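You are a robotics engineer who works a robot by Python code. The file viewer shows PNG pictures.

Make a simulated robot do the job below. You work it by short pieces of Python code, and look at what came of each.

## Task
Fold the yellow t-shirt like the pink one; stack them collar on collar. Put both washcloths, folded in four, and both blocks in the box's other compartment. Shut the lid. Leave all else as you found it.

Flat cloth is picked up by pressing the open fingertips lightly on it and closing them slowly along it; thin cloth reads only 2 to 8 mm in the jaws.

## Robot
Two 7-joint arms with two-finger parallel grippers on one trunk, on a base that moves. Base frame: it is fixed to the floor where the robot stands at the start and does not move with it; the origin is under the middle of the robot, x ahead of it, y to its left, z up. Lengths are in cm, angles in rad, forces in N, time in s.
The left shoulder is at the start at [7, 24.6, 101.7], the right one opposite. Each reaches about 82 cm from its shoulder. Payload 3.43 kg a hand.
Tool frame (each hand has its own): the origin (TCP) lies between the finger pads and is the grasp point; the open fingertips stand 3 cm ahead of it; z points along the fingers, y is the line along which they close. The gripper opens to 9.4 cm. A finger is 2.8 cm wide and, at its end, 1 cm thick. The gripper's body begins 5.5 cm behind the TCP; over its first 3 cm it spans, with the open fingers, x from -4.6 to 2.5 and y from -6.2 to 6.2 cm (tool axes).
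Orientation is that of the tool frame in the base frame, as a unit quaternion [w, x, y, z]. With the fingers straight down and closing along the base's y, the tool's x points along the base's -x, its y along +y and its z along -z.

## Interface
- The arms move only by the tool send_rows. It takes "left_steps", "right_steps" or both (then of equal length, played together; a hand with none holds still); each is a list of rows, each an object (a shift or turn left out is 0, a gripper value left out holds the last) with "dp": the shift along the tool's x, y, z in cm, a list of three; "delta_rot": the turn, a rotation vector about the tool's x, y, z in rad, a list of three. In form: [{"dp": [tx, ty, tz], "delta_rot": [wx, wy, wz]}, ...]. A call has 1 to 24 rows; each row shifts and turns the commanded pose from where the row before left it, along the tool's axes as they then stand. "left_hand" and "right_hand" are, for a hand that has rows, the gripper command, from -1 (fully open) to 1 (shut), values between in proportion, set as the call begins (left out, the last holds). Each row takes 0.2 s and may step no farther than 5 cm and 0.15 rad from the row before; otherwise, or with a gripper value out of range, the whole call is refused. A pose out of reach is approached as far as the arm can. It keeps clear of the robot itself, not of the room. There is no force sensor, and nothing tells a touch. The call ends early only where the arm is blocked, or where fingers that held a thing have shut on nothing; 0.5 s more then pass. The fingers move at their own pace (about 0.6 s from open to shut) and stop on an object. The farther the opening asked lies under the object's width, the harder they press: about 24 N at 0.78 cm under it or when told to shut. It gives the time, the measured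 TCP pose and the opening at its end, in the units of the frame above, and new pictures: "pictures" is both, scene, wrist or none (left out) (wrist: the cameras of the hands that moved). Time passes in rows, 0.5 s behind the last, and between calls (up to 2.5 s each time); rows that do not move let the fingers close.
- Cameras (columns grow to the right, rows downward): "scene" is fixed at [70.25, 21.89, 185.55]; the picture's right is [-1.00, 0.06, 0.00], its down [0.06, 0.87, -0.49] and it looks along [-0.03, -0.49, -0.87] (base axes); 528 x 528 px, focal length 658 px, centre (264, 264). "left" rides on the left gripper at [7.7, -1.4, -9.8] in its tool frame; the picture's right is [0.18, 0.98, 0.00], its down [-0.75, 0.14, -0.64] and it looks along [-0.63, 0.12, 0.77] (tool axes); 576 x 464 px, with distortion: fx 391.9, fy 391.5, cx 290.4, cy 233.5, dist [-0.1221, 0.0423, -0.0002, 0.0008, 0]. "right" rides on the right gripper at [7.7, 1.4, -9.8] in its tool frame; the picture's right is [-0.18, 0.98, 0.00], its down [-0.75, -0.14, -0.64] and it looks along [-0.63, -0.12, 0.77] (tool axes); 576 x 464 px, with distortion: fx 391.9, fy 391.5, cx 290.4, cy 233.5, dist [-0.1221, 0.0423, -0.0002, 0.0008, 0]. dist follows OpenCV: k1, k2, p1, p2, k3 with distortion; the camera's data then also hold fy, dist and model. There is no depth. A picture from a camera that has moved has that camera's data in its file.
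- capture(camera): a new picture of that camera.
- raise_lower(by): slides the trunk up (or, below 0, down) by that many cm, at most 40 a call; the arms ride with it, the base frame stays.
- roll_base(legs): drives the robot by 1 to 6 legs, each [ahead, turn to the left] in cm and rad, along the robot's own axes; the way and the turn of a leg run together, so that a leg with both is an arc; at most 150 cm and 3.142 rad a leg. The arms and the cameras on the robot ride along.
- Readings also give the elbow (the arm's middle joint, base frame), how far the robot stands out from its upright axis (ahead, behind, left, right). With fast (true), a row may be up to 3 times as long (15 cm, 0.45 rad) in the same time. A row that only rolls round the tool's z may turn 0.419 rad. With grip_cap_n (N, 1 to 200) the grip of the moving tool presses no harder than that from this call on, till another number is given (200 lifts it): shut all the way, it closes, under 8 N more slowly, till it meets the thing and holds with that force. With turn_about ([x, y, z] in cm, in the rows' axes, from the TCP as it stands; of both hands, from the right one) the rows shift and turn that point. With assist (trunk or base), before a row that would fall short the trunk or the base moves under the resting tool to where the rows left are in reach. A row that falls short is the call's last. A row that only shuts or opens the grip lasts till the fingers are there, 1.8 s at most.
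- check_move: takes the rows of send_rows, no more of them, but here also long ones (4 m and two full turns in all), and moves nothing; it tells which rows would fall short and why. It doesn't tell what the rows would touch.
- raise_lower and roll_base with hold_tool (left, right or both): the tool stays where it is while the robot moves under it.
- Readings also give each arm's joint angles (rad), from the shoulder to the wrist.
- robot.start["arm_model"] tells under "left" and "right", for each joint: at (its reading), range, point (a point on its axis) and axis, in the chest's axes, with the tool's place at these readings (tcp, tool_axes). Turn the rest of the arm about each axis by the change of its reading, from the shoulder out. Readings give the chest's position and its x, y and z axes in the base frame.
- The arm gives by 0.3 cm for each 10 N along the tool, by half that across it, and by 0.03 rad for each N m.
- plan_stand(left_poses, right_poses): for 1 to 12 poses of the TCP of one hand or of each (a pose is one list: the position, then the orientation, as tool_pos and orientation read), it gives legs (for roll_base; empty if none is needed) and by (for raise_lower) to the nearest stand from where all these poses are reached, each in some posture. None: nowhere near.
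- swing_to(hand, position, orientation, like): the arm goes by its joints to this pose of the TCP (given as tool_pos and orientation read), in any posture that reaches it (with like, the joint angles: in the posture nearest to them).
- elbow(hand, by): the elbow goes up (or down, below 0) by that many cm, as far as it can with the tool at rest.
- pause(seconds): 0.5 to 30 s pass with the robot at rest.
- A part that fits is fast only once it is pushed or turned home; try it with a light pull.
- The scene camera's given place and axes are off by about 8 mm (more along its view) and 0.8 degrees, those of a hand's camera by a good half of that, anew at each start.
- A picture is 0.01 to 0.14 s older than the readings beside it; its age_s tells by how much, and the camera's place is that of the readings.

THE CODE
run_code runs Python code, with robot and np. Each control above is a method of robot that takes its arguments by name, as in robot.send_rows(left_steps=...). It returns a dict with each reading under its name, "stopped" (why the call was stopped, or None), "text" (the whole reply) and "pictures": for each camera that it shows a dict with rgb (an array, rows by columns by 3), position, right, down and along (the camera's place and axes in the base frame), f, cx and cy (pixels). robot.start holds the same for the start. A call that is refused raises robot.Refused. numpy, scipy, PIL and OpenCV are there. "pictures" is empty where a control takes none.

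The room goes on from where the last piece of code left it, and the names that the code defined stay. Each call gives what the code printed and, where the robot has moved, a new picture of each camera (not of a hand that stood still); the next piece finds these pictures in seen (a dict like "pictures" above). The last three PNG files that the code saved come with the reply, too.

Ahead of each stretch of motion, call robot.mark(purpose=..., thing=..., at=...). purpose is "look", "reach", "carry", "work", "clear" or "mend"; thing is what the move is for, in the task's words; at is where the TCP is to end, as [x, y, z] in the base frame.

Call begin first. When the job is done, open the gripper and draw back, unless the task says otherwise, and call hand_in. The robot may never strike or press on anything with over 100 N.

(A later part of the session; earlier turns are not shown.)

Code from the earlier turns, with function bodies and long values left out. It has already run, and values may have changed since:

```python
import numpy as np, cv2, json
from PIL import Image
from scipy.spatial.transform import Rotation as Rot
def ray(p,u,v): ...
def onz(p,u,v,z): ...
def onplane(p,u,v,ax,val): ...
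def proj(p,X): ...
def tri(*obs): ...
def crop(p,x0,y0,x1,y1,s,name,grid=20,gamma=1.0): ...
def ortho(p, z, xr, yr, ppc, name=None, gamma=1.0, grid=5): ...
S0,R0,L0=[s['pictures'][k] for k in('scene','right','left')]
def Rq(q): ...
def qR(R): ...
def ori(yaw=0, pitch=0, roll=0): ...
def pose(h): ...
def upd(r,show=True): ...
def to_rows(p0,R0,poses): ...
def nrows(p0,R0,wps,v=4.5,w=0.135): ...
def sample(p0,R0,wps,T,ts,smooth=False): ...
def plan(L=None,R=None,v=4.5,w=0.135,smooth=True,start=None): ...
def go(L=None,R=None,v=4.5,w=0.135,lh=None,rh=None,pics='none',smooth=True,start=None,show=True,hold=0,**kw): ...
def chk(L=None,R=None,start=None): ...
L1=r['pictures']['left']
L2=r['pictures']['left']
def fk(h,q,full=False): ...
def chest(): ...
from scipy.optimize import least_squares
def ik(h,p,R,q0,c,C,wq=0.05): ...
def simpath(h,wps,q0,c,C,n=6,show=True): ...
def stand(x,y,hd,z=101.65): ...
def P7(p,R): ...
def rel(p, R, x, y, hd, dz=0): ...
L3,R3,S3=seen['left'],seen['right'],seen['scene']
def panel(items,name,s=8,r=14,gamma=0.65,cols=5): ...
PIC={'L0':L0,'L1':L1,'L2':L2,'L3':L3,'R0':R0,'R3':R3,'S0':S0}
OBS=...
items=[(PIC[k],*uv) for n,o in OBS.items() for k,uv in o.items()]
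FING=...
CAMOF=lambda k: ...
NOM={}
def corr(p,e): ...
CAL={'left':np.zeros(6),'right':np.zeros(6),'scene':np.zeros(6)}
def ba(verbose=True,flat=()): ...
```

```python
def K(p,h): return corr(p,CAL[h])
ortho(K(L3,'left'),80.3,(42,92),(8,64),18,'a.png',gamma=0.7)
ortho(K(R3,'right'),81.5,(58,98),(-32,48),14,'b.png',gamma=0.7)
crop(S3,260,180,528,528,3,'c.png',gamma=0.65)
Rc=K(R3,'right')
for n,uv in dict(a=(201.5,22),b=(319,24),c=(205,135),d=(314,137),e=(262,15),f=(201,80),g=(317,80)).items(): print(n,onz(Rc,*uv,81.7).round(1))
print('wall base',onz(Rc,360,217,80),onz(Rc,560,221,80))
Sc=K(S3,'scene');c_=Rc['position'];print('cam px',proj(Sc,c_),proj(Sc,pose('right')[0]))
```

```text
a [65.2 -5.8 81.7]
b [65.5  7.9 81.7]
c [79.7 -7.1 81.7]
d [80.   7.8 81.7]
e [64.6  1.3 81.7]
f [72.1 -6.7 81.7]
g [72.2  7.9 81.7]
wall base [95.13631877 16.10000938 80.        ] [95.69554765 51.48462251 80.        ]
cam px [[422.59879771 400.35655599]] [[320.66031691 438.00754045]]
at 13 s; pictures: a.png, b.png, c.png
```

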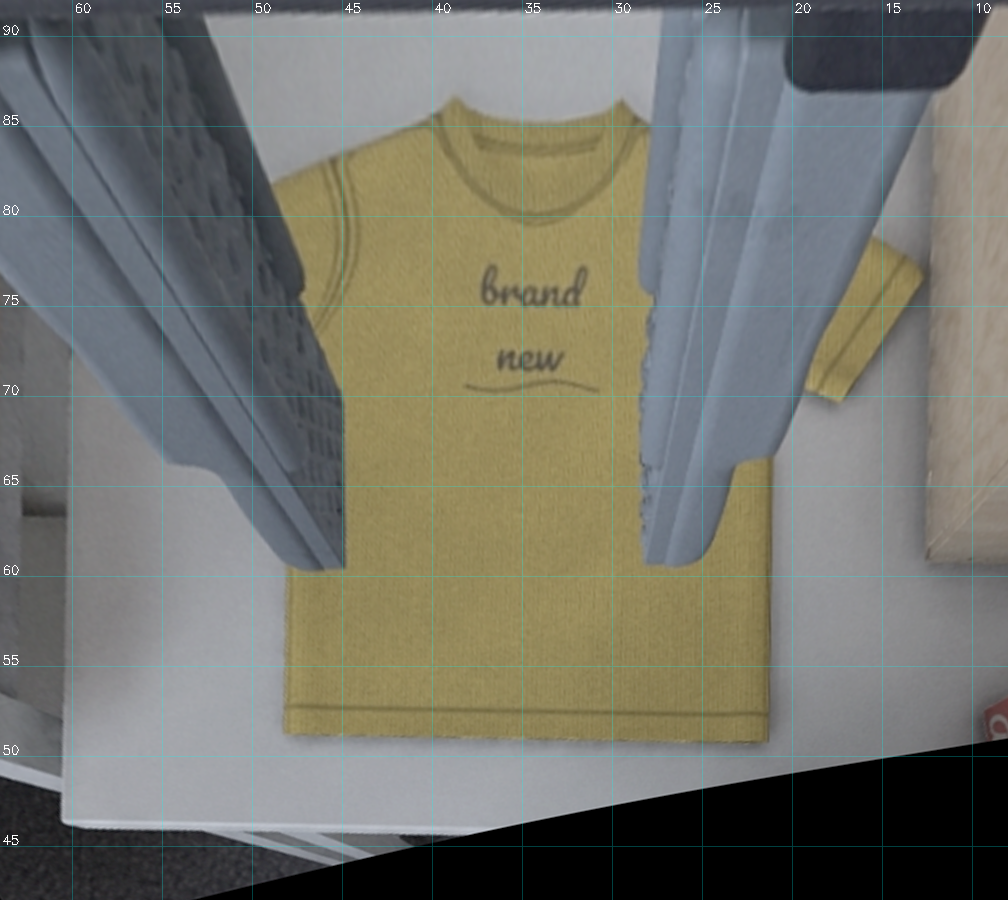

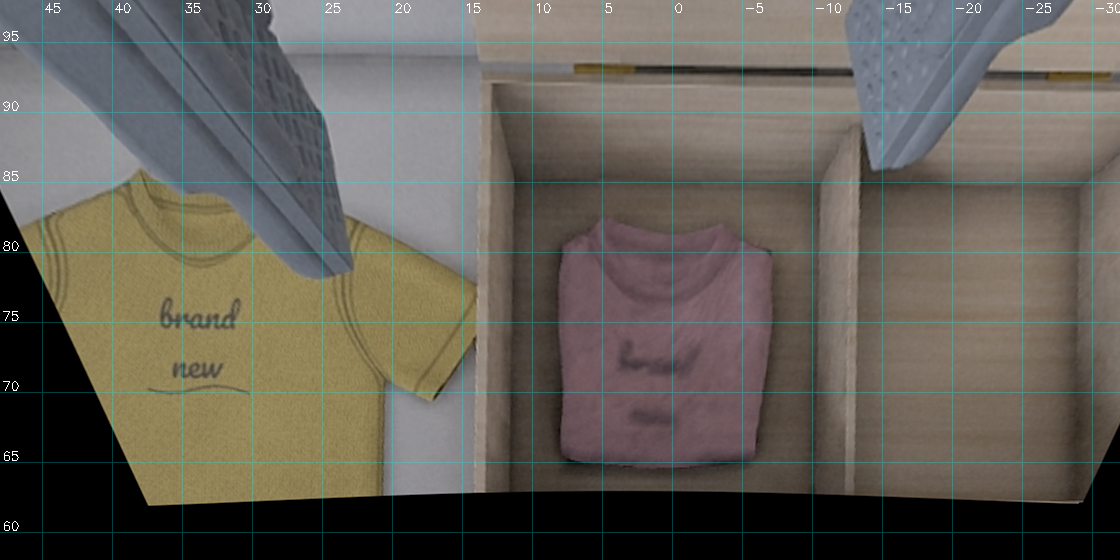

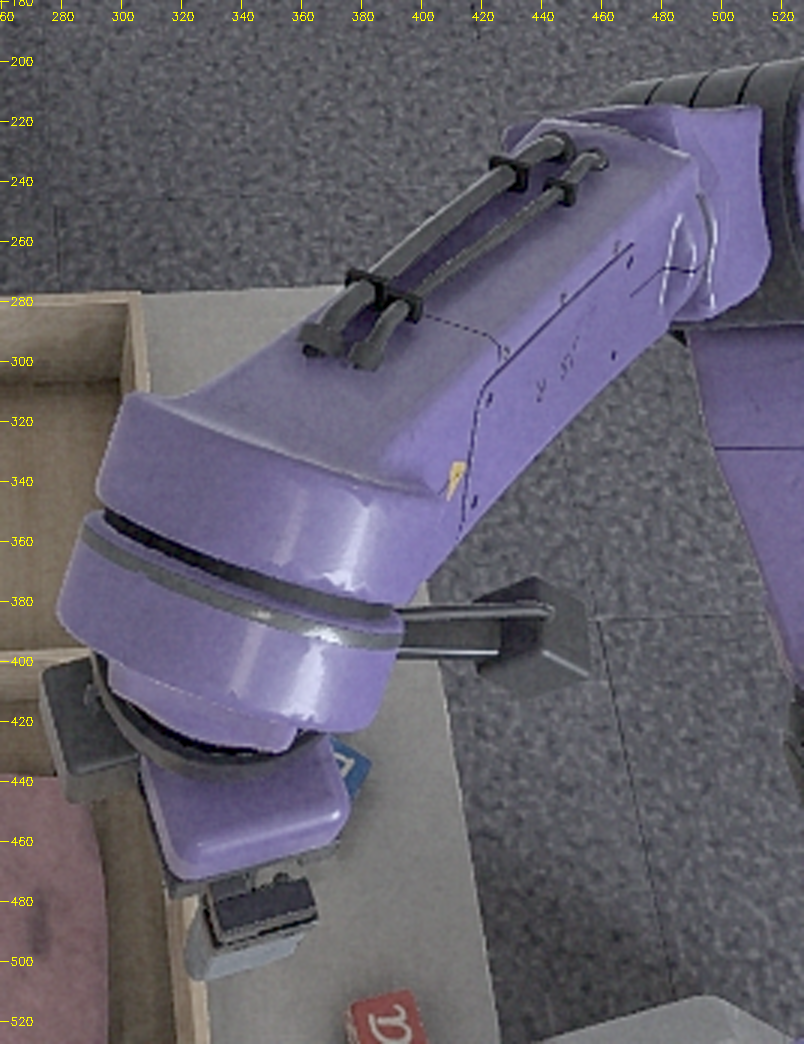

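```python
def G(op): return float(np.clip(1-2*op/9.4,-1,1))
Lw=[([50,31,104],ori(0)),([52,28.5,94],ori(-1)),([53,27.3,86.5],ori(-1))]
Rw=[([68,13,111],ori(75)),([73,22.5,96],ori(150)),([80.5,26.7,86.5],ori(179))]
chk(L=Lw,R=Rw)
robot.mark(purpose='reach',thing='yellow t-shirt',at=[80.5,26.7,86.5])
r=go(L=Lw,R=Rw,lh=G(4.2),rh=G(4.2),pics='both')
L4,R4=r['pictures']['left'],r['pictures']['right']
print(r['text'])
```

```text
every row is in reach
t 18.0 stopped: None
  left [53.01 27.27 86.45] yaw/pitch/roll [-0.9 -0.   0.1] open 4.19 elbow [44.2, 57.3, 117.5]
  right [80.43 26.7  86.48] yaw/pitch/roll [ 1.792e+02  1.000e-01 -2.000e-01] open 4.19 elbow [58.5, 1.5, 108.9]
t: 18.0
left_tool_pos: [53.01, 27.27, 86.45]
left_orientation: [0.0, 0.008, 1.0, 0.001]
left_opening: 4.19
left_joint angles: [2.187, 0.208, 1.197, 1.988, -0.681, -1.372, 1.738]
left_elbow: [44.2, 57.3, 117.5]
right_tool_pos: [80.43, 26.7, 86.48]
right_orientation: [-0.002, 1.0, -0.007, -0.001]
right_opening: 4.19
right_joint angles: [1.866, 0.267, 1.176, 1.096, 1.447, 1.721, 0.422]
right_elbow: [58.5, 1.5, 108.9]
left joints allow a turn about the tool's z of: [5.585, -2.094]
right joints allow a turn about the tool's z of: [2.618, -3.316]
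trunk travel left (down, up): [-59.6, 24.4]
robot x, y, heading: [19.12, 23.95, 0.19]
stands out: [71.0, 27.0, 35.0, 38.0]
chest position: [18.75, 24.01, 101.67]
chest axes: [[0.9819, 0.1893, 0.0005], [-0.1893, 0.9819, 0.0002], [-0.0004, -0.0003, 1.0]]
at 18 s; pictures: scene, right, left
```

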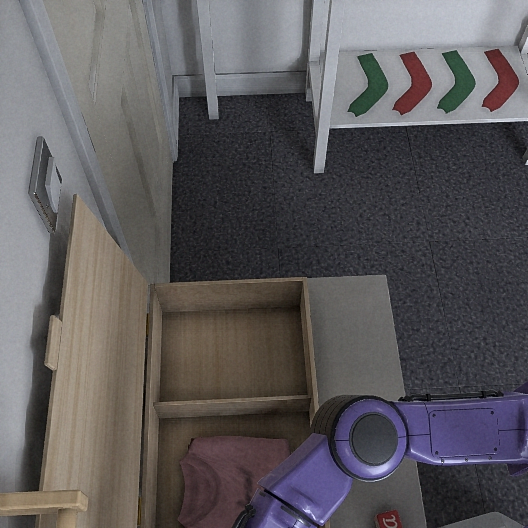

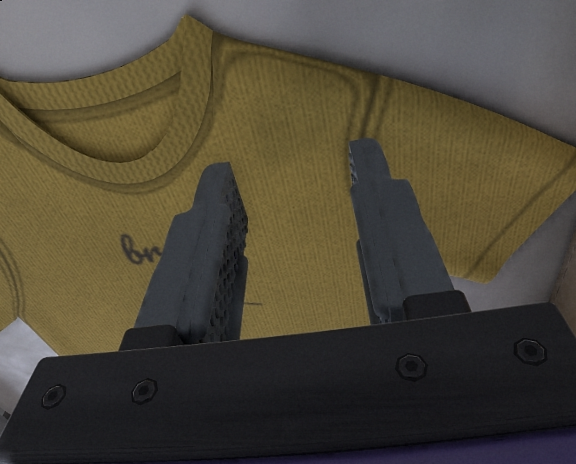

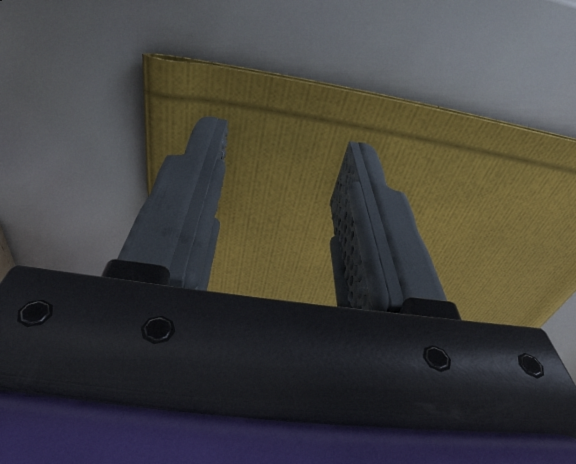

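```python
PIC.update(L4=L4,R4=R4)
OBS['hemR']['L4']=(143,54.5)
OBS['colR']['R4']=(186,13.5)
OBS['cuffR']['R4']=(492,281)
OBS['waveR']['R4']=(262,304.5)
OBS['pitL']=dict(R4=(19,317),L1=(318,15))
del OBS['pitL']
panel([(L4,143,54.5),(R4,186,13.5),(R4,492,281),(R4,262,304.5),(L4,227,119),(L4,349.5,142),(R4,230,162),(R4,349,140)],'a.png',s=7,cols=4)
FING+=[('L4',(227,119),-1,0,4.19),('L4',(349.5,142),1,0,4.19),('R4',(230,162),-1,0,4.19),('R4',(349,140),1,0,4.19)]
PT=ba(flat=['waveR','waveL','colL','colR','cuffR','tipR','hemR','hemL','cuffL'])
crop(L4,120,20,360,140,5,'b.png',gamma=0.6)
ortho(K(R4,'right'),80.3,(66,92),(10,42),30,'c.png',gamma=0.65)
```

```text
rms 0.73 F [-0.01  1.37  0.09  2.93  0.  ]
left [0.17 0.37 0.19] [-0.54  0.38  0.05]
right [-0.03 -0.25  0.08] [-0.12 -0.19  0.22]
scene [-0.35 -0.48  0.3 ] [0.5  0.19 0.17]
waveR [70.15 30.63 80.55] [0.6, 0.3, 0.4, 0.3]
waveL [70.47 38.03 80.47] [0.1, 0.1]
colL [86.47 38.62 80.4 ] [0.6, 0.8, 0.7, 1.1]
colR [86.33 29.37 80.45] [0.7, 0.2, 0.2]
cuffR [69.52 17.12 80.67] [0.5, 1.4, 2.2, 4.8]
tipR [76.62 12.62 80.46] [0.2, 0.2]
hemR [50.76 21.32 80.46] [0.9, 0.5, 0.2]
hemL [51.25 48.03 80.45] [0.7, 0.4]
cuffL [70.36 51.54 80.48] [0.6, 0.6]
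boxBL [86.18 11.99 90.13] [0.2, 0.1]
boxFL [61.09 12.48 90.06] [1.4, 0.7]
boxFLb [60.93 12.35 80.05] [0.2, 0.1]
boxBR [ 85.34 -30.37  90.25] [0.6, 0.7, 0.4]
boxFR [ 59.97 -29.9   90.57] [1.1, 0.6]
pinkR [81.96 -3.65 81.32] [0.1, 0.1]
pinkL [82.19  4.78 81.64] [0.4, 0.5, 0.5]
divB [ 85.24 -11.42  86.8 ] [0.7, 0.4, 1.3]
tabFR [ 44.16 -34.84  80.21] [0.4, 0.3]
gBL [ 86.17  65.94 111.48] [0.1, 0.1]
gBR [ 86.53  41.93 112.98] [0.3, 0.2]
at 18 s; pictures: a.png, b.png, c.png
```

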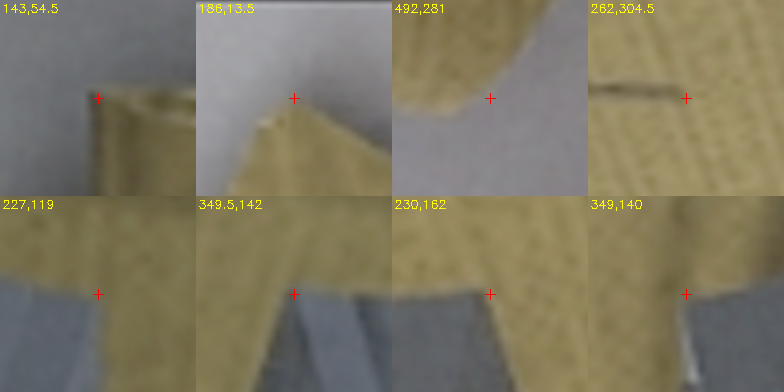

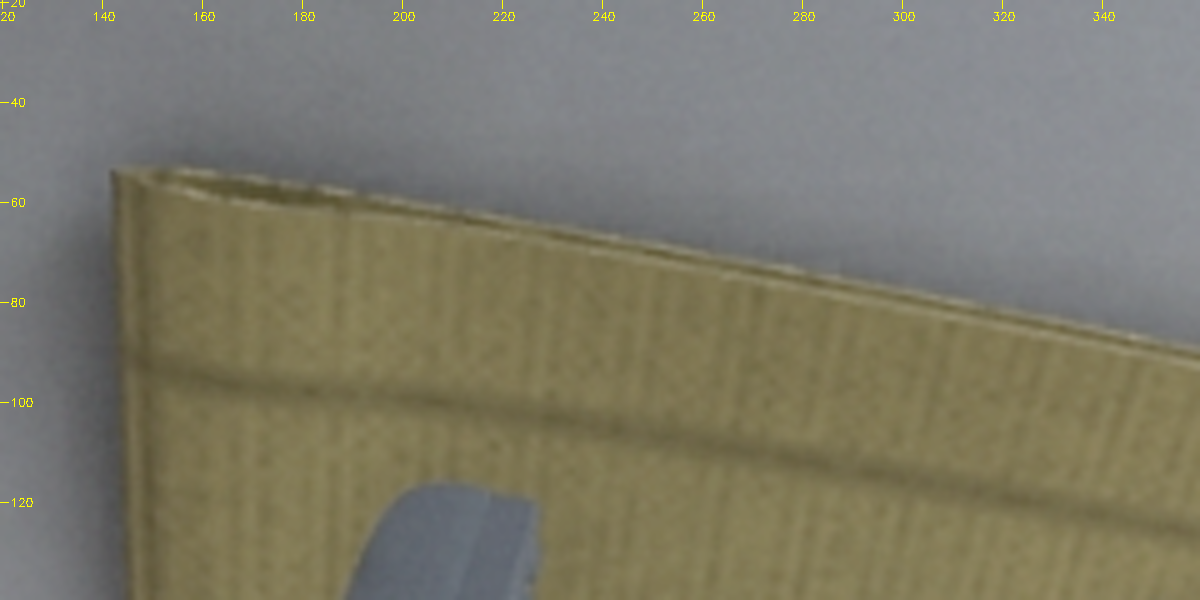

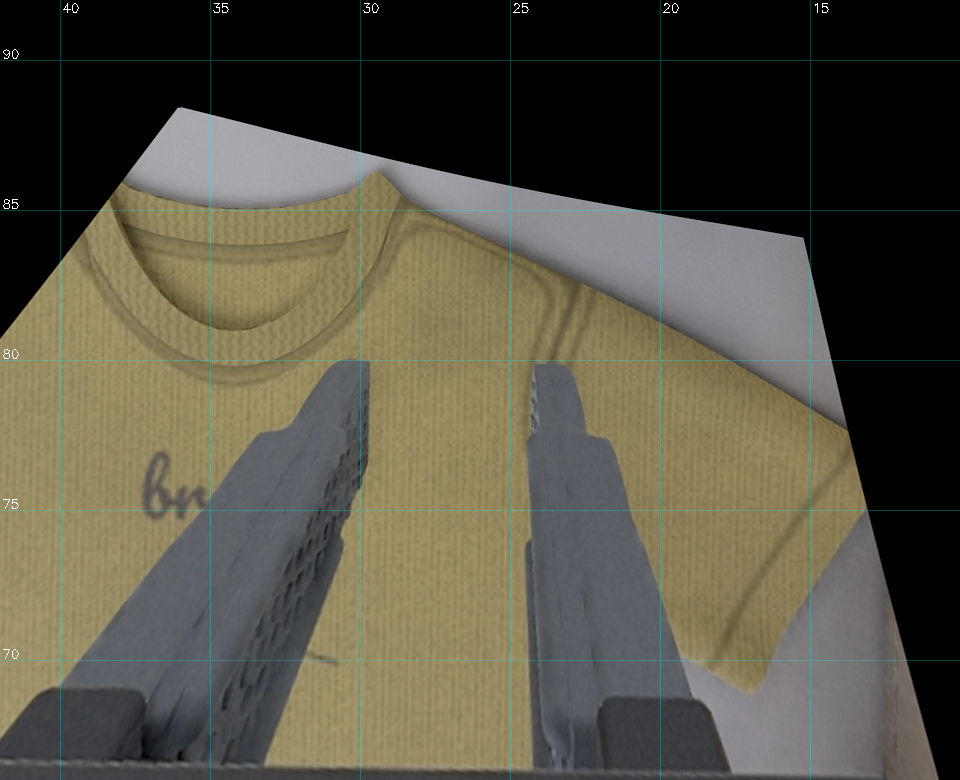

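```python
OBS['cuffR']['R4']=(488,283.5);OBS['waveR']['R4']=(261,303.5)
PT=ba(False,flat=['waveR','waveL','colL','colR','cuffR','tipR','hemR','hemL','cuffL']);print(PT['hemR'],PT['colR'],PT['boxFLb'])
robot.mark(purpose='reach',thing='yellow t-shirt',at=[82,26.6,83.15])
r=go(L=[([52.7,27.2,84.2],ori(-1)),([52.7,27.2,83.15],ori(-1))],R=[([82,26.6,84.2],ori(179)),([82,26.6,83.15],ori(179))],v=[1.5,0.5],pics='wrist')
```

```text
[50.75821824 21.33036045 80.463665  ] [86.33048286 29.37425337 80.43786939] [60.9288375  12.37265186 80.04473495]
t 19.2 stopped: None
  left [52.73 27.24 83.3 ] yaw/pitch/roll [-1. -0.  0.] open 4.19 elbow [45.1, 56.9, 116.2]
  right [82.12 26.67 83.24] yaw/pitch/roll [179.1  -0.    0.3] open 4.19 elbow [58.9, 2.9, 106.8]
at 19 s; pictures: scene, right, left
```

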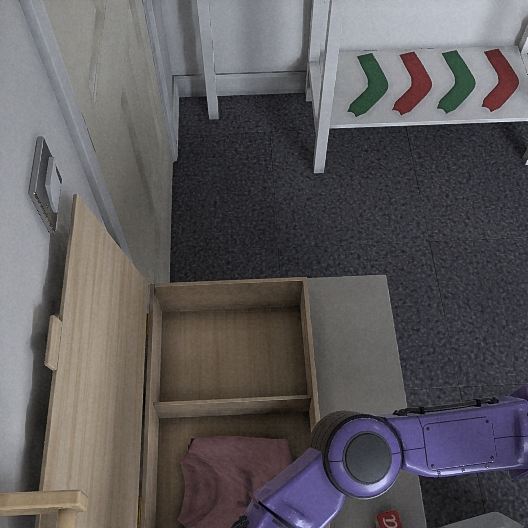

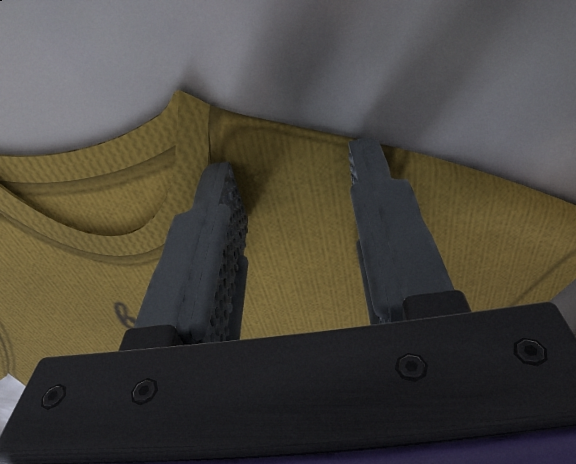

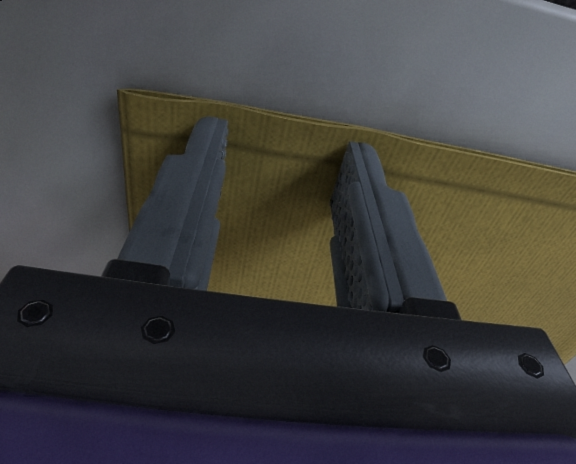

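```python
Z={'dp':[0,0,0]}
def grip(l=None,r=None,n=1,pics='none',dz=0,show=True,**kw):
    a={}
    for h,val in(('left',l),('right',r)):
        if val is not None: a[h+'_steps']=[{'dp':[0,0,dz]}]+[Z]*(n-1);a[h+'_hand']=val
    if pics!='none': a['pictures']=pics
    return upd(robot.send_rows(**a,**kw),show)
robot.mark(purpose='work',thing='yellow t-shirt',at=[82,26.6,83.05])
grip(G(2.8),G(2.8),dz=0.12)
r=grip(G(1.5),G(1.5),pics='wrist')
crop(r['pictures']['left'],100,60,460,260,3,'a.png',gamma=0.6)
crop(r['pictures']['right'],100,60,460,260,3,'b.png',gamma=0.6)
```

```text
t 20.2 stopped: None
  left [52.74 27.21 83.27] yaw/pitch/roll [-1.   0.1 -0.1] open 2.73 elbow [45.1, 56.89, 116.1]
  right [82.07 26.66 83.19] yaw/pitch/roll [ 1.791e+02 -1.000e-01  2.000e-01] open 2.7 elbow [58.9, 2.9, 106.8]
t 21.0 stopped: None
  left [52.73 27.2  83.27] yaw/pitch/roll [-1.   0.2 -0.1] open 1.46 elbow [45.1, 56.89, 116.1]
  right [82.03 26.68 83.21] yaw/pitch/roll [ 1.791e+02 -1.000e-01  1.000e-01] open 1.3 elbow [58.9, 2.8, 106.8]
at 21 s; pictures: scene, right, left, a.png, b.png
```

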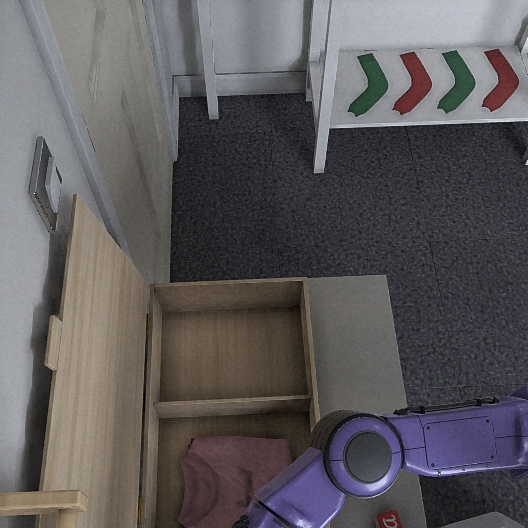

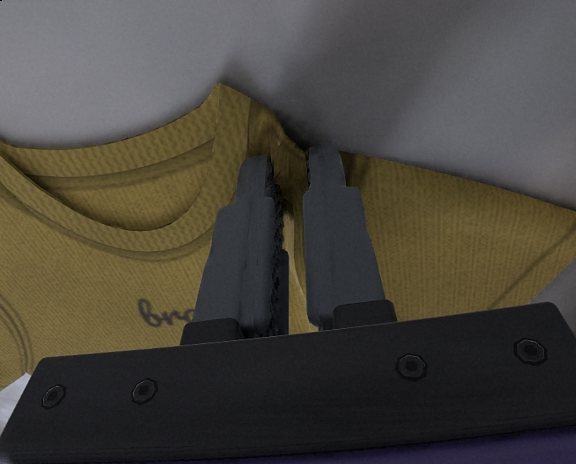

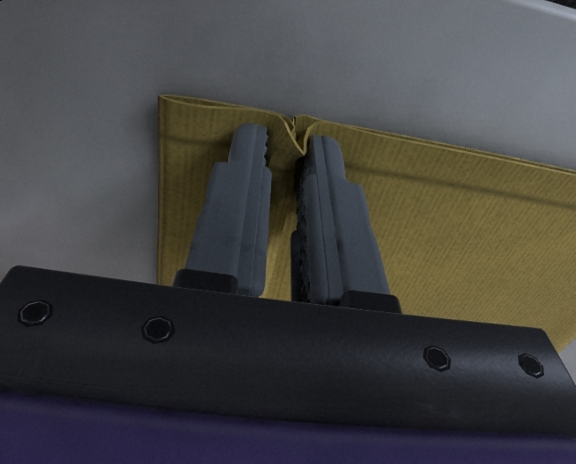

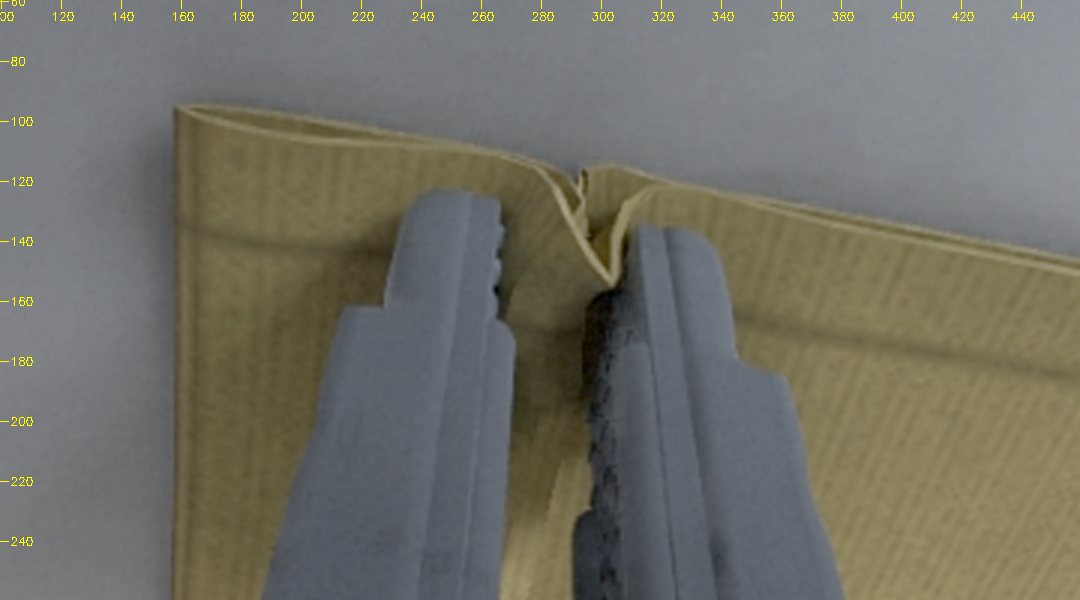

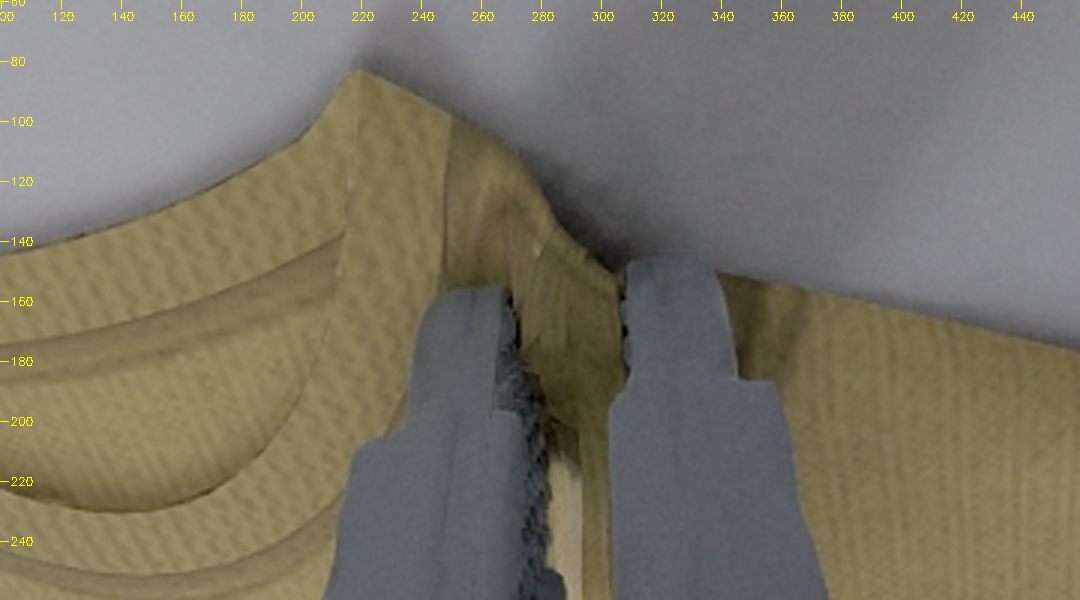

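```python
r=grip(1,1,n=2)
def pair(cx,cy,z,ang,D,pl=0,pr=0):
    # ang: direction from the left hand to the right hand
    u=np.array([np.cos(np.radians(ang)),np.sin(np.radians(ang)),0]);c=np.array([cx,cy,z])
    return (c-u*D/2,ori(ang,pl)),(c+u*D/2,ori(ang+180,pr))
pl_,pr_=pose('left')[0],pose('right')[0];D=np.linalg.norm(pr_-pl_);print(D)
W=[pair(67,27.2,87,-1,D),pair(65,29,93,-6,D)]
robot.mark(purpose='work',thing='yellow t-shirt',at=list(W[-1][1][0]))
r=go(L=[w[0] for w in W],R=[w[1] for w in W],v=2.0,pics='wrist')
```

```text
t 26.4 stopped: None
  left [52.73 27.18 83.27] yaw/pitch/roll [-1.   0.3 -0.2] open 0.68 elbow [45.1, 56.89, 116.1]
  right [82.08 26.67 83.22] yaw/pitch/roll [ 1.791e+02 -1.000e-01  1.000e-01] open 0.5 elbow [58.9, 2.9, 106.8]
29.35447325366272
t 28.2 stopped: None
  left [50.54 30.59 92.76] yaw/pitch/roll [-5.8 -0.5  0.1] open 0.37 elbow [40.2, 61.4, 120.0]
  right [79.6  27.46 92.86] yaw/pitch/roll [1.737e+02 1.000e-01 0.000e+00] open 0.5 elbow [57.5, 2.2, 111.9]
at 29 s; pictures: scene, right, left
```

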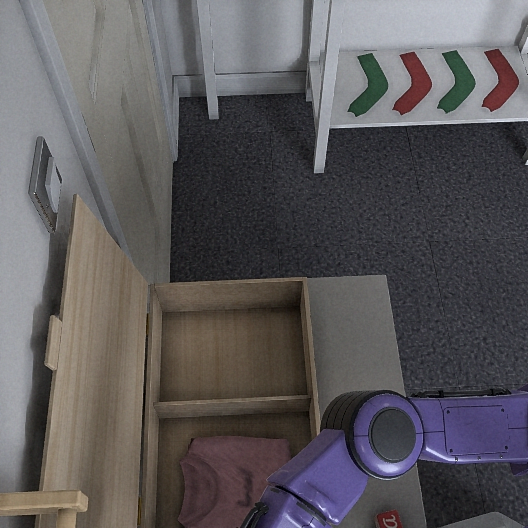

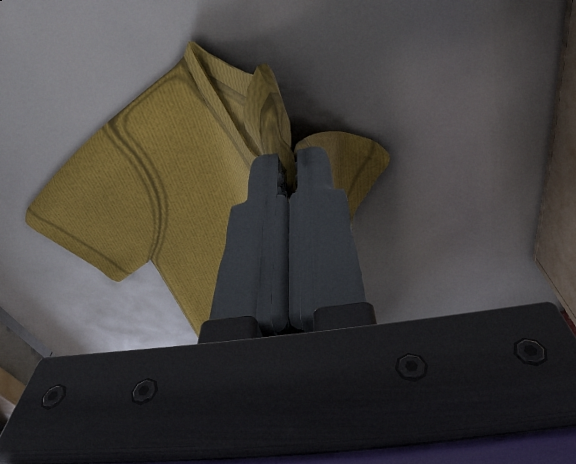

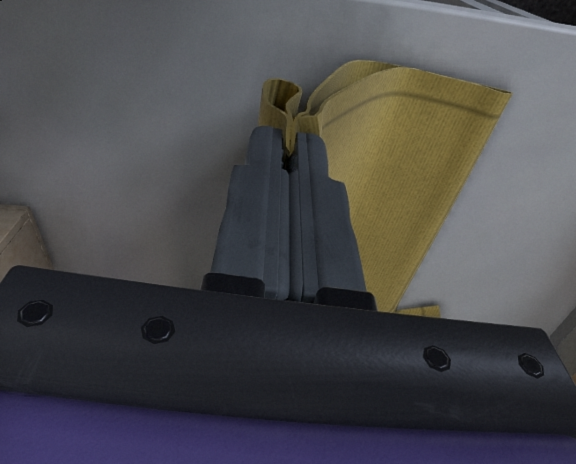

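```python
a,b=S3['rgb'][470:528,0:130],seen['scene']['rgb'][470:528,0:130]
Image.fromarray(cv2.resize(np.vstack([a,b]),None,fx=6,fy=6,interpolation=cv2.INTER_CUBIC)).save('a.png')
W=[pair(60,32.5,100,-25,D),pair(55,36,108,-50,D),pair(52,38,112,-72,D),pair(50.5,38.5,112.5,-90,D)]
chk(L=[w[0] for w in W],R=[w[1] for w in W])
robot.mark(purpose='work',thing='yellow t-shirt',at=list(W[-1][1][0]))
r=go(L=[w[0] for w in W],R=[w[1] for w in W],v=2.5,w=0.1,pics='wrist')
```

```text
every row is in reach
t 32.7 stopped: None
  left [ 50.5   53.17 112.57] yaw/pitch/roll [-90.2  -0.2  -0. ] open 0.37 elbow [28.3, 73.4, 116.6]
  right [ 50.4   23.78 112.38] yaw/pitch/roll [89.8  0.1 -0.4] open 0.47 elbow [48.0, -8.6, 122.5]
at 33 s; pictures: scene, right, left, a.png
```

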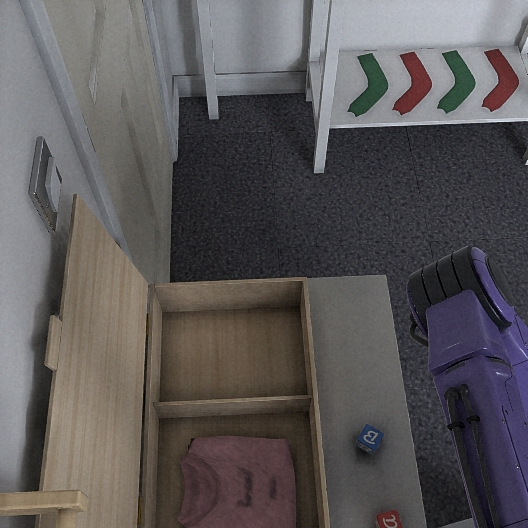

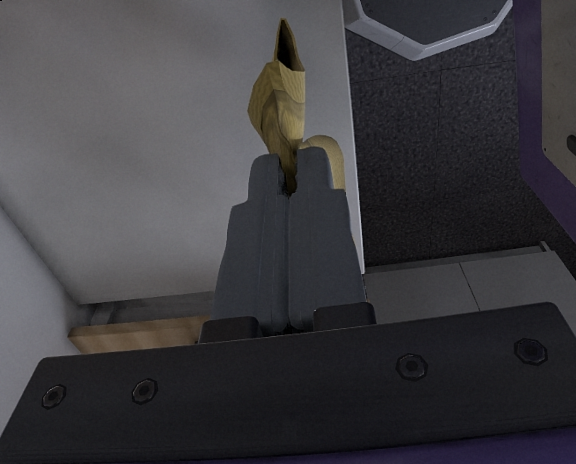

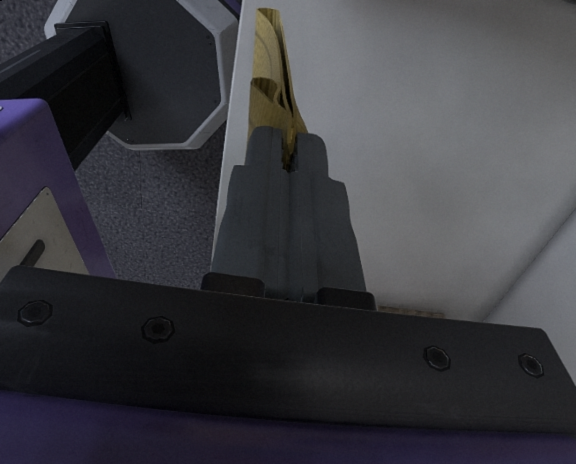

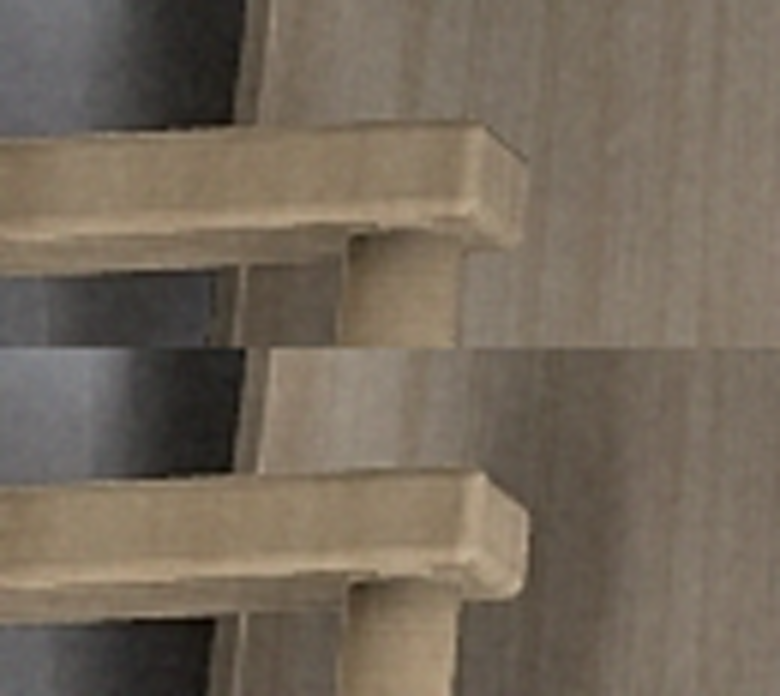

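```python
W=[pair(54,38.5,110.3,-90,D),pair(60,38.5,104.5,-90,D),pair(75,38.5,88.5,-90,D),pair(79,38.5,84.3,-90,D)]
robot.mark(purpose='work',thing='yellow t-shirt',at=list(W[-1][1][0]))
r=go(L=[w[0] for w in W],R=[w[1] for w in W],v=2.2,pics='wrist')
L5,R5=r['pictures']['left'],r['pictures']['right']
```

```text
t 38.1 stopped: None
  left [79.03 53.03 84.41] yaw/pitch/roll [-90.   -0.    0.3] open 0.37 elbow [46.8, 62.9, 102.6]
  right [78.92 23.9  84.15] yaw/pitch/roll [90.2  0.2  0.3] open 0.47 elbow [58.4, -2.1, 108.5]
at 38 s; pictures: scene, right, left
```

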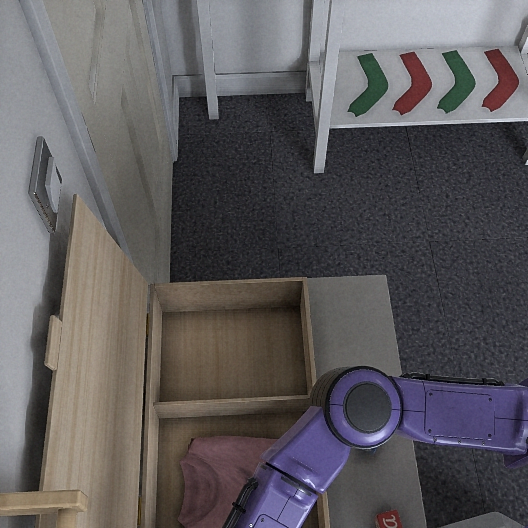

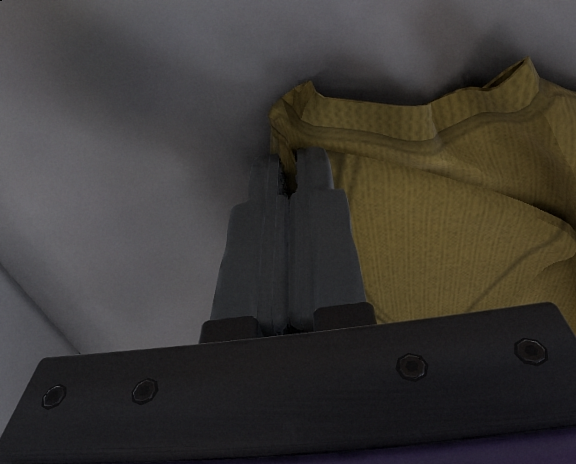

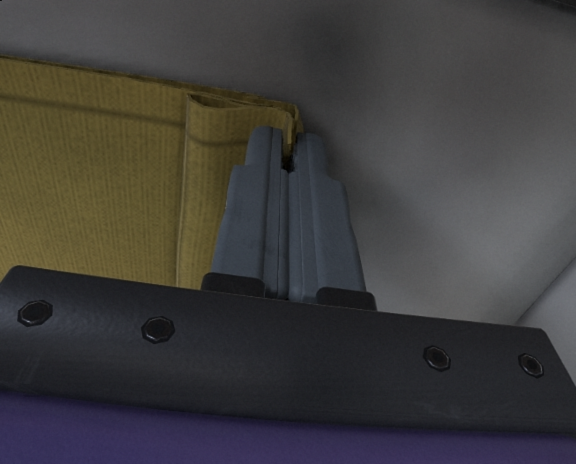

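```python
robot.mark(purpose='clear',thing='yellow t-shirt',at=[79.5,23.8,87])
r=go(L=[([79.5,53.1,84.7],ori(-90)),([79.8,53.1,87.5],ori(-90))],R=[([79.5,23.8,84.7],ori(90)),([79.8,23.8,87.5],ori(90))],v=[0.3,1.5],lh=G(4.2),rh=G(4.2))
robot.mark(purpose='reach',thing='yellow t-shirt',at=[62,24,102])
r=go(L=[([73,54,97],ori(-90)),([64,55,102],ori(-90))],R=[([73,23,97],ori(90)),([61,22,102],ori(90))],pics='wrist')
L6,R6=r['pictures']['left'],r['pictures']['right']
ortho(K(L6,'left'),80.6,(44,88),(12,62),18,'a.png',gamma=0.65)
ortho(K(R6,'right'),80.6,(44,88),(12,62),18,'b.png',gamma=0.65)
```

```text
t 39.6 stopped: None
  left [79.83 53.17 87.51] yaw/pitch/roll [-90.   -0.   -0.3] open 4.19 elbow [47.5, 61.4, 103.8]
  right [79.87 23.86 87.52] yaw/pitch/roll [90.2 -0.3 -0.2] open 4.19 elbow [58.1, -1.5, 110.0]
t 42.3 stopped: None
  left [ 63.94  55.02 101.9 ] yaw/pitch/roll [-90.2  -0.    0.2] open 4.19 elbow [36.6, 72.1, 111.3]
  right [ 60.92  22.03 102.15] yaw/pitch/roll [90.  -0.1  0.1] open 4.19 elbow [51.7, -10.0, 117.9]
at 42 s; pictures: scene, right, left, a.png, b.png
```

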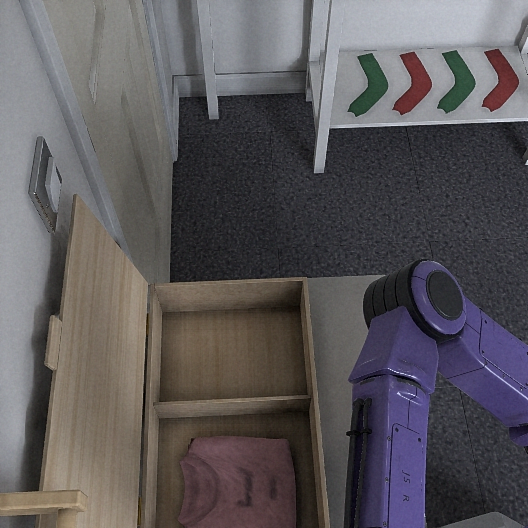

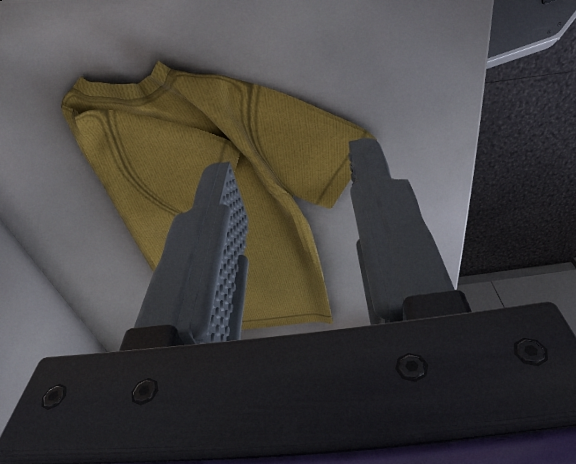

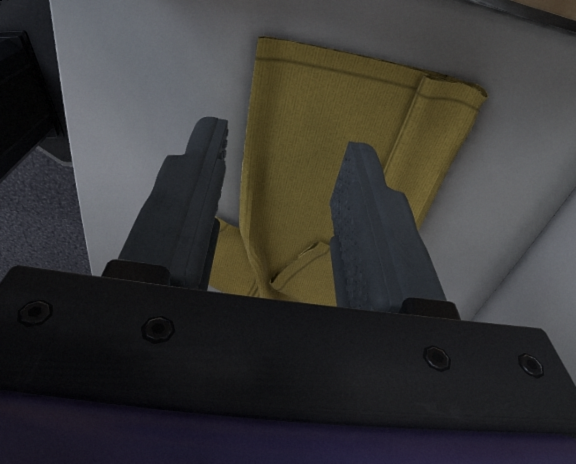

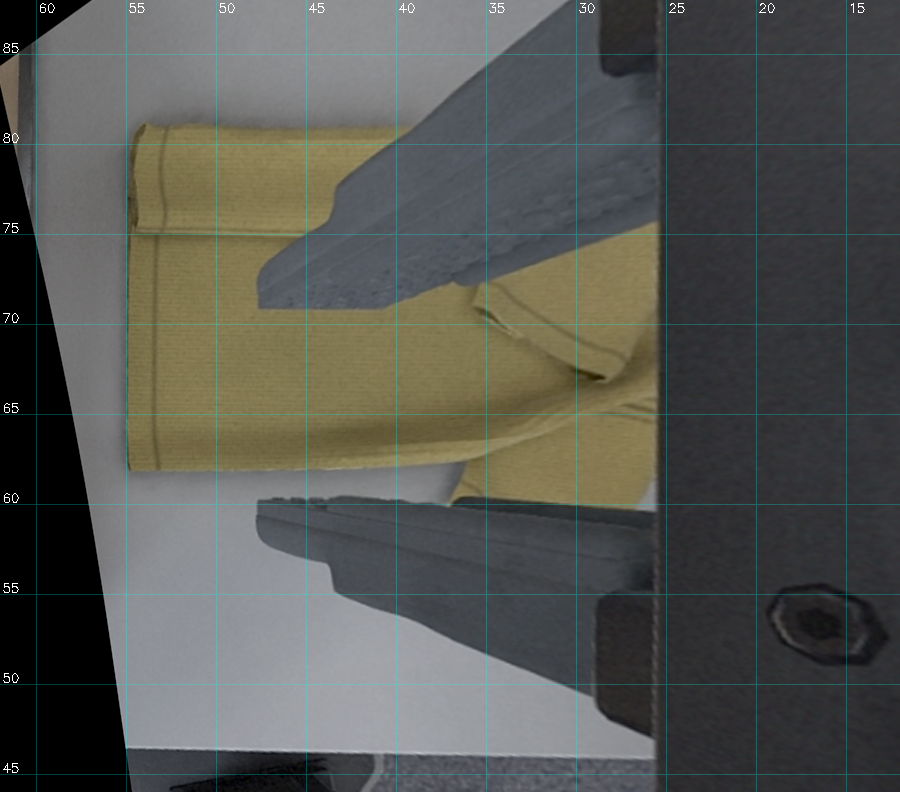

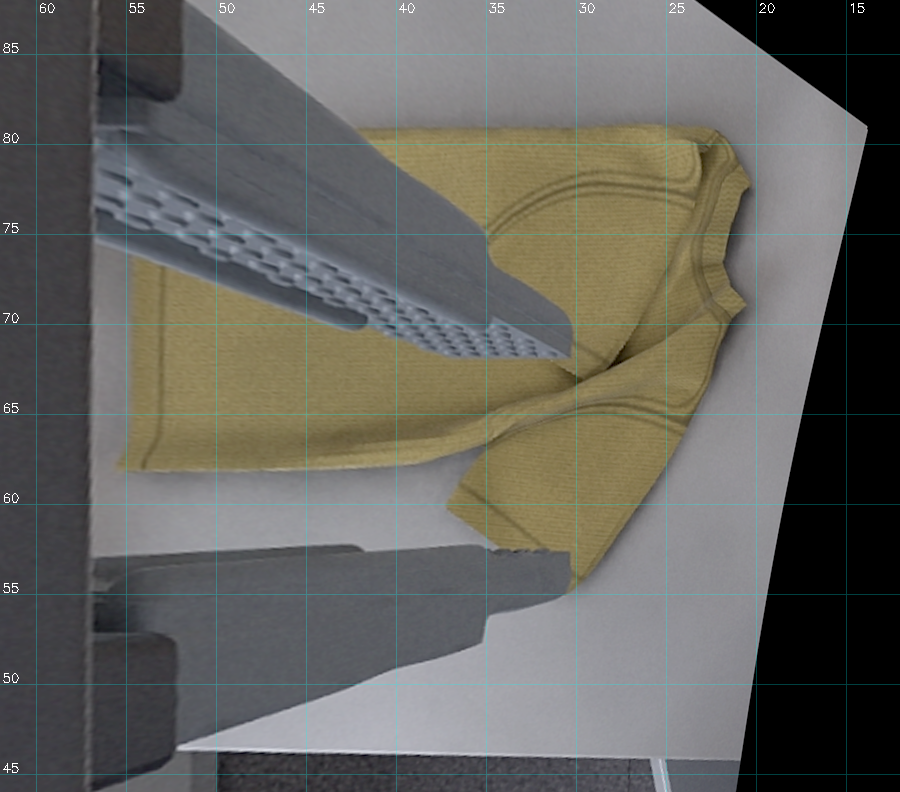

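```python
crop(R6,40,40,400,340,3,'a.png',gamma=0.6)
crop(L6,190,20,500,320,3,'b.png',gamma=0.6)
Lc,Rc=K(L6,'left'),K(R6,'right')
print('hem near',tri((Lc,258,38),(Rc,332,322)))
print('cuff lower',tri((Lc,217,217),(Rc,331,208)))
```

```text
hem near (array([61.88, 54.83, 80.99]), [0.02, 0.02])
cuff lower (array([59.96, 37.17, 80.71]), [0.18, 0.18])
at 42 s; pictures: a.png, b.png
```

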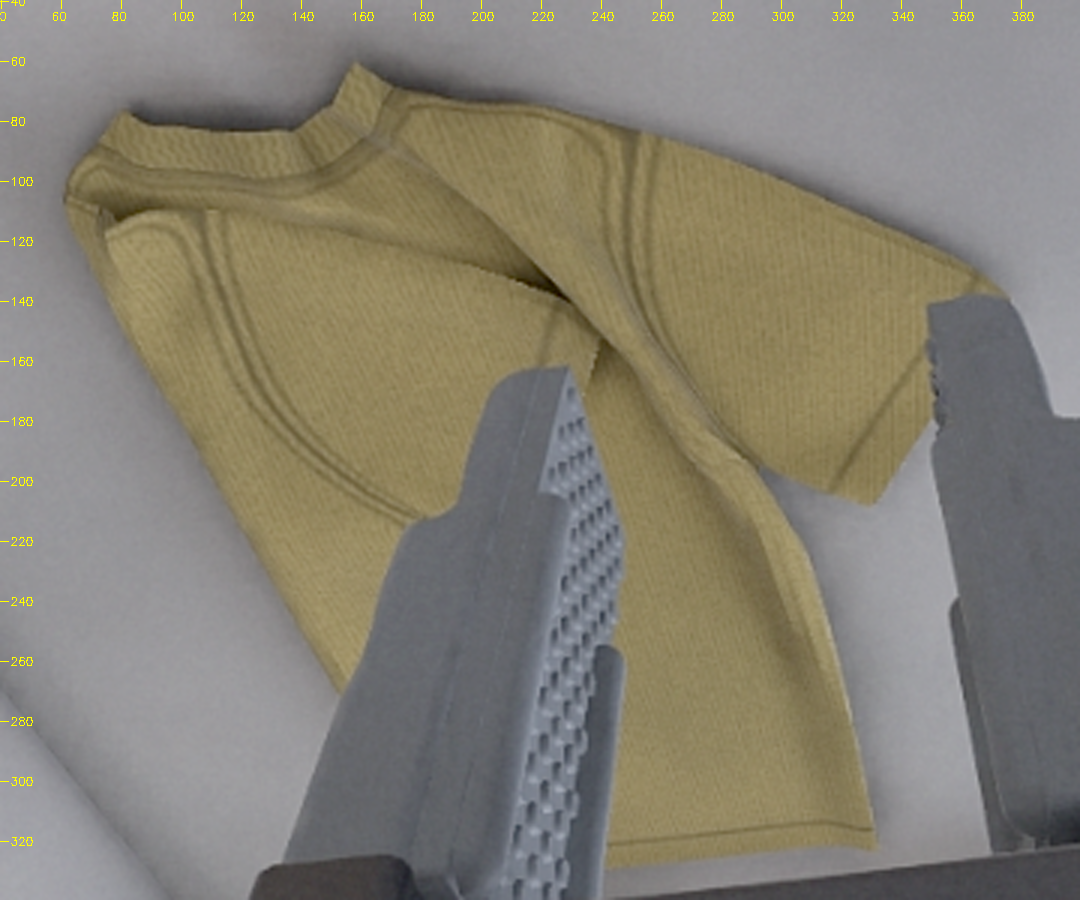

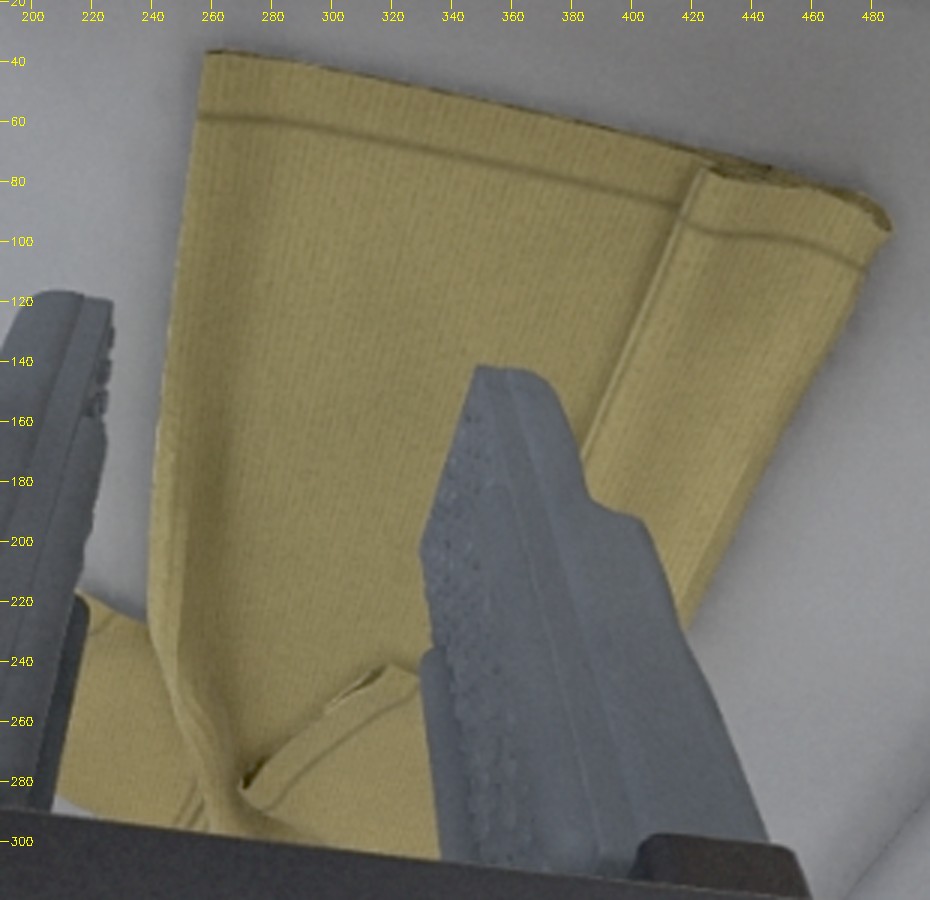

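```python
Lw=[([63.2,53,90],ori(-90)),([63.0,52.8,84.5],ori(-90))]
Rw=[([58.5,29.5,90],ori(90)),([57.9,30.3,84.5],ori(90))]
chk(L=Lw+[([62.5,52.8,83.1],ori(-90))],R=Rw+[([55,30,83.1],ori(90))])
robot.mark(purpose='reach',thing='yellow t-shirt',at=[57.9,30.3,83.1])
r=go(L=Lw,R=Rw,v=3.5,rh=G(3.6),pics='wrist')
L7,R7=r['pictures']['left'],r['pictures']['right']
ortho(K(L7,'left'),80.5,(54,76),(42,60),36,'a.png',gamma=0.65,grid=2)
ortho(K(R7,'right'),80.5,(50,74),(20,40),36,'b.png',gamma=0.65,grid=2)
print(r['text'])
```

```text
every row is in reach
t 44.7 stopped: None
  left [63.01 52.8  84.52] yaw/pitch/roll [-90.2  -0.    0.2] open 4.19 elbow [36.8, 73.9, 103.1]
  right [57.99 30.34 84.46] yaw/pitch/roll [90.  -0.   0.2] open 3.56 elbow [57.6, -2.3, 111.2]
t: 44.7
left_tool_pos: [63.01, 52.8, 84.52]
left_orientation: [0.001, 0.708, 0.706, 0.001]
left_opening: 4.19
left_joint angles: [1.651, 0.904, 1.532, 1.864, -0.899, -1.92, -0.183]
left_elbow: [36.8, 73.9, 103.1]
right_tool_pos: [57.99, 30.34, 84.46]
right_orientation: [0.001, 0.707, -0.707, -0.001]
right_opening: 3.56
right_joint angles: [1.955, 0.398, 1.267, 1.943, 1.396, 1.566, 2.752]
right_elbow: [57.6, -2.3, 111.2]
left joints allow a turn about the tool's z of: [3.316, -4.538]
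right joints allow a turn about the tool's z of: [0.175, -5.76]
trunk travel left (down, up): [-59.6, 24.4]
robot x, y, heading: [19.12, 23.95, 0.19]
stands out: [54.0, 27.0, 52.0, 40.0]
chest position: [18.8, 24.04, 101.61]
chest axes: [[0.9819, 0.1893, -0.0003], [-0.1893, 0.9819, -0.0001], [0.0002, 0.0001, 1.0]]
at 45 s; pictures: scene, right, left, a.png, b.png
```

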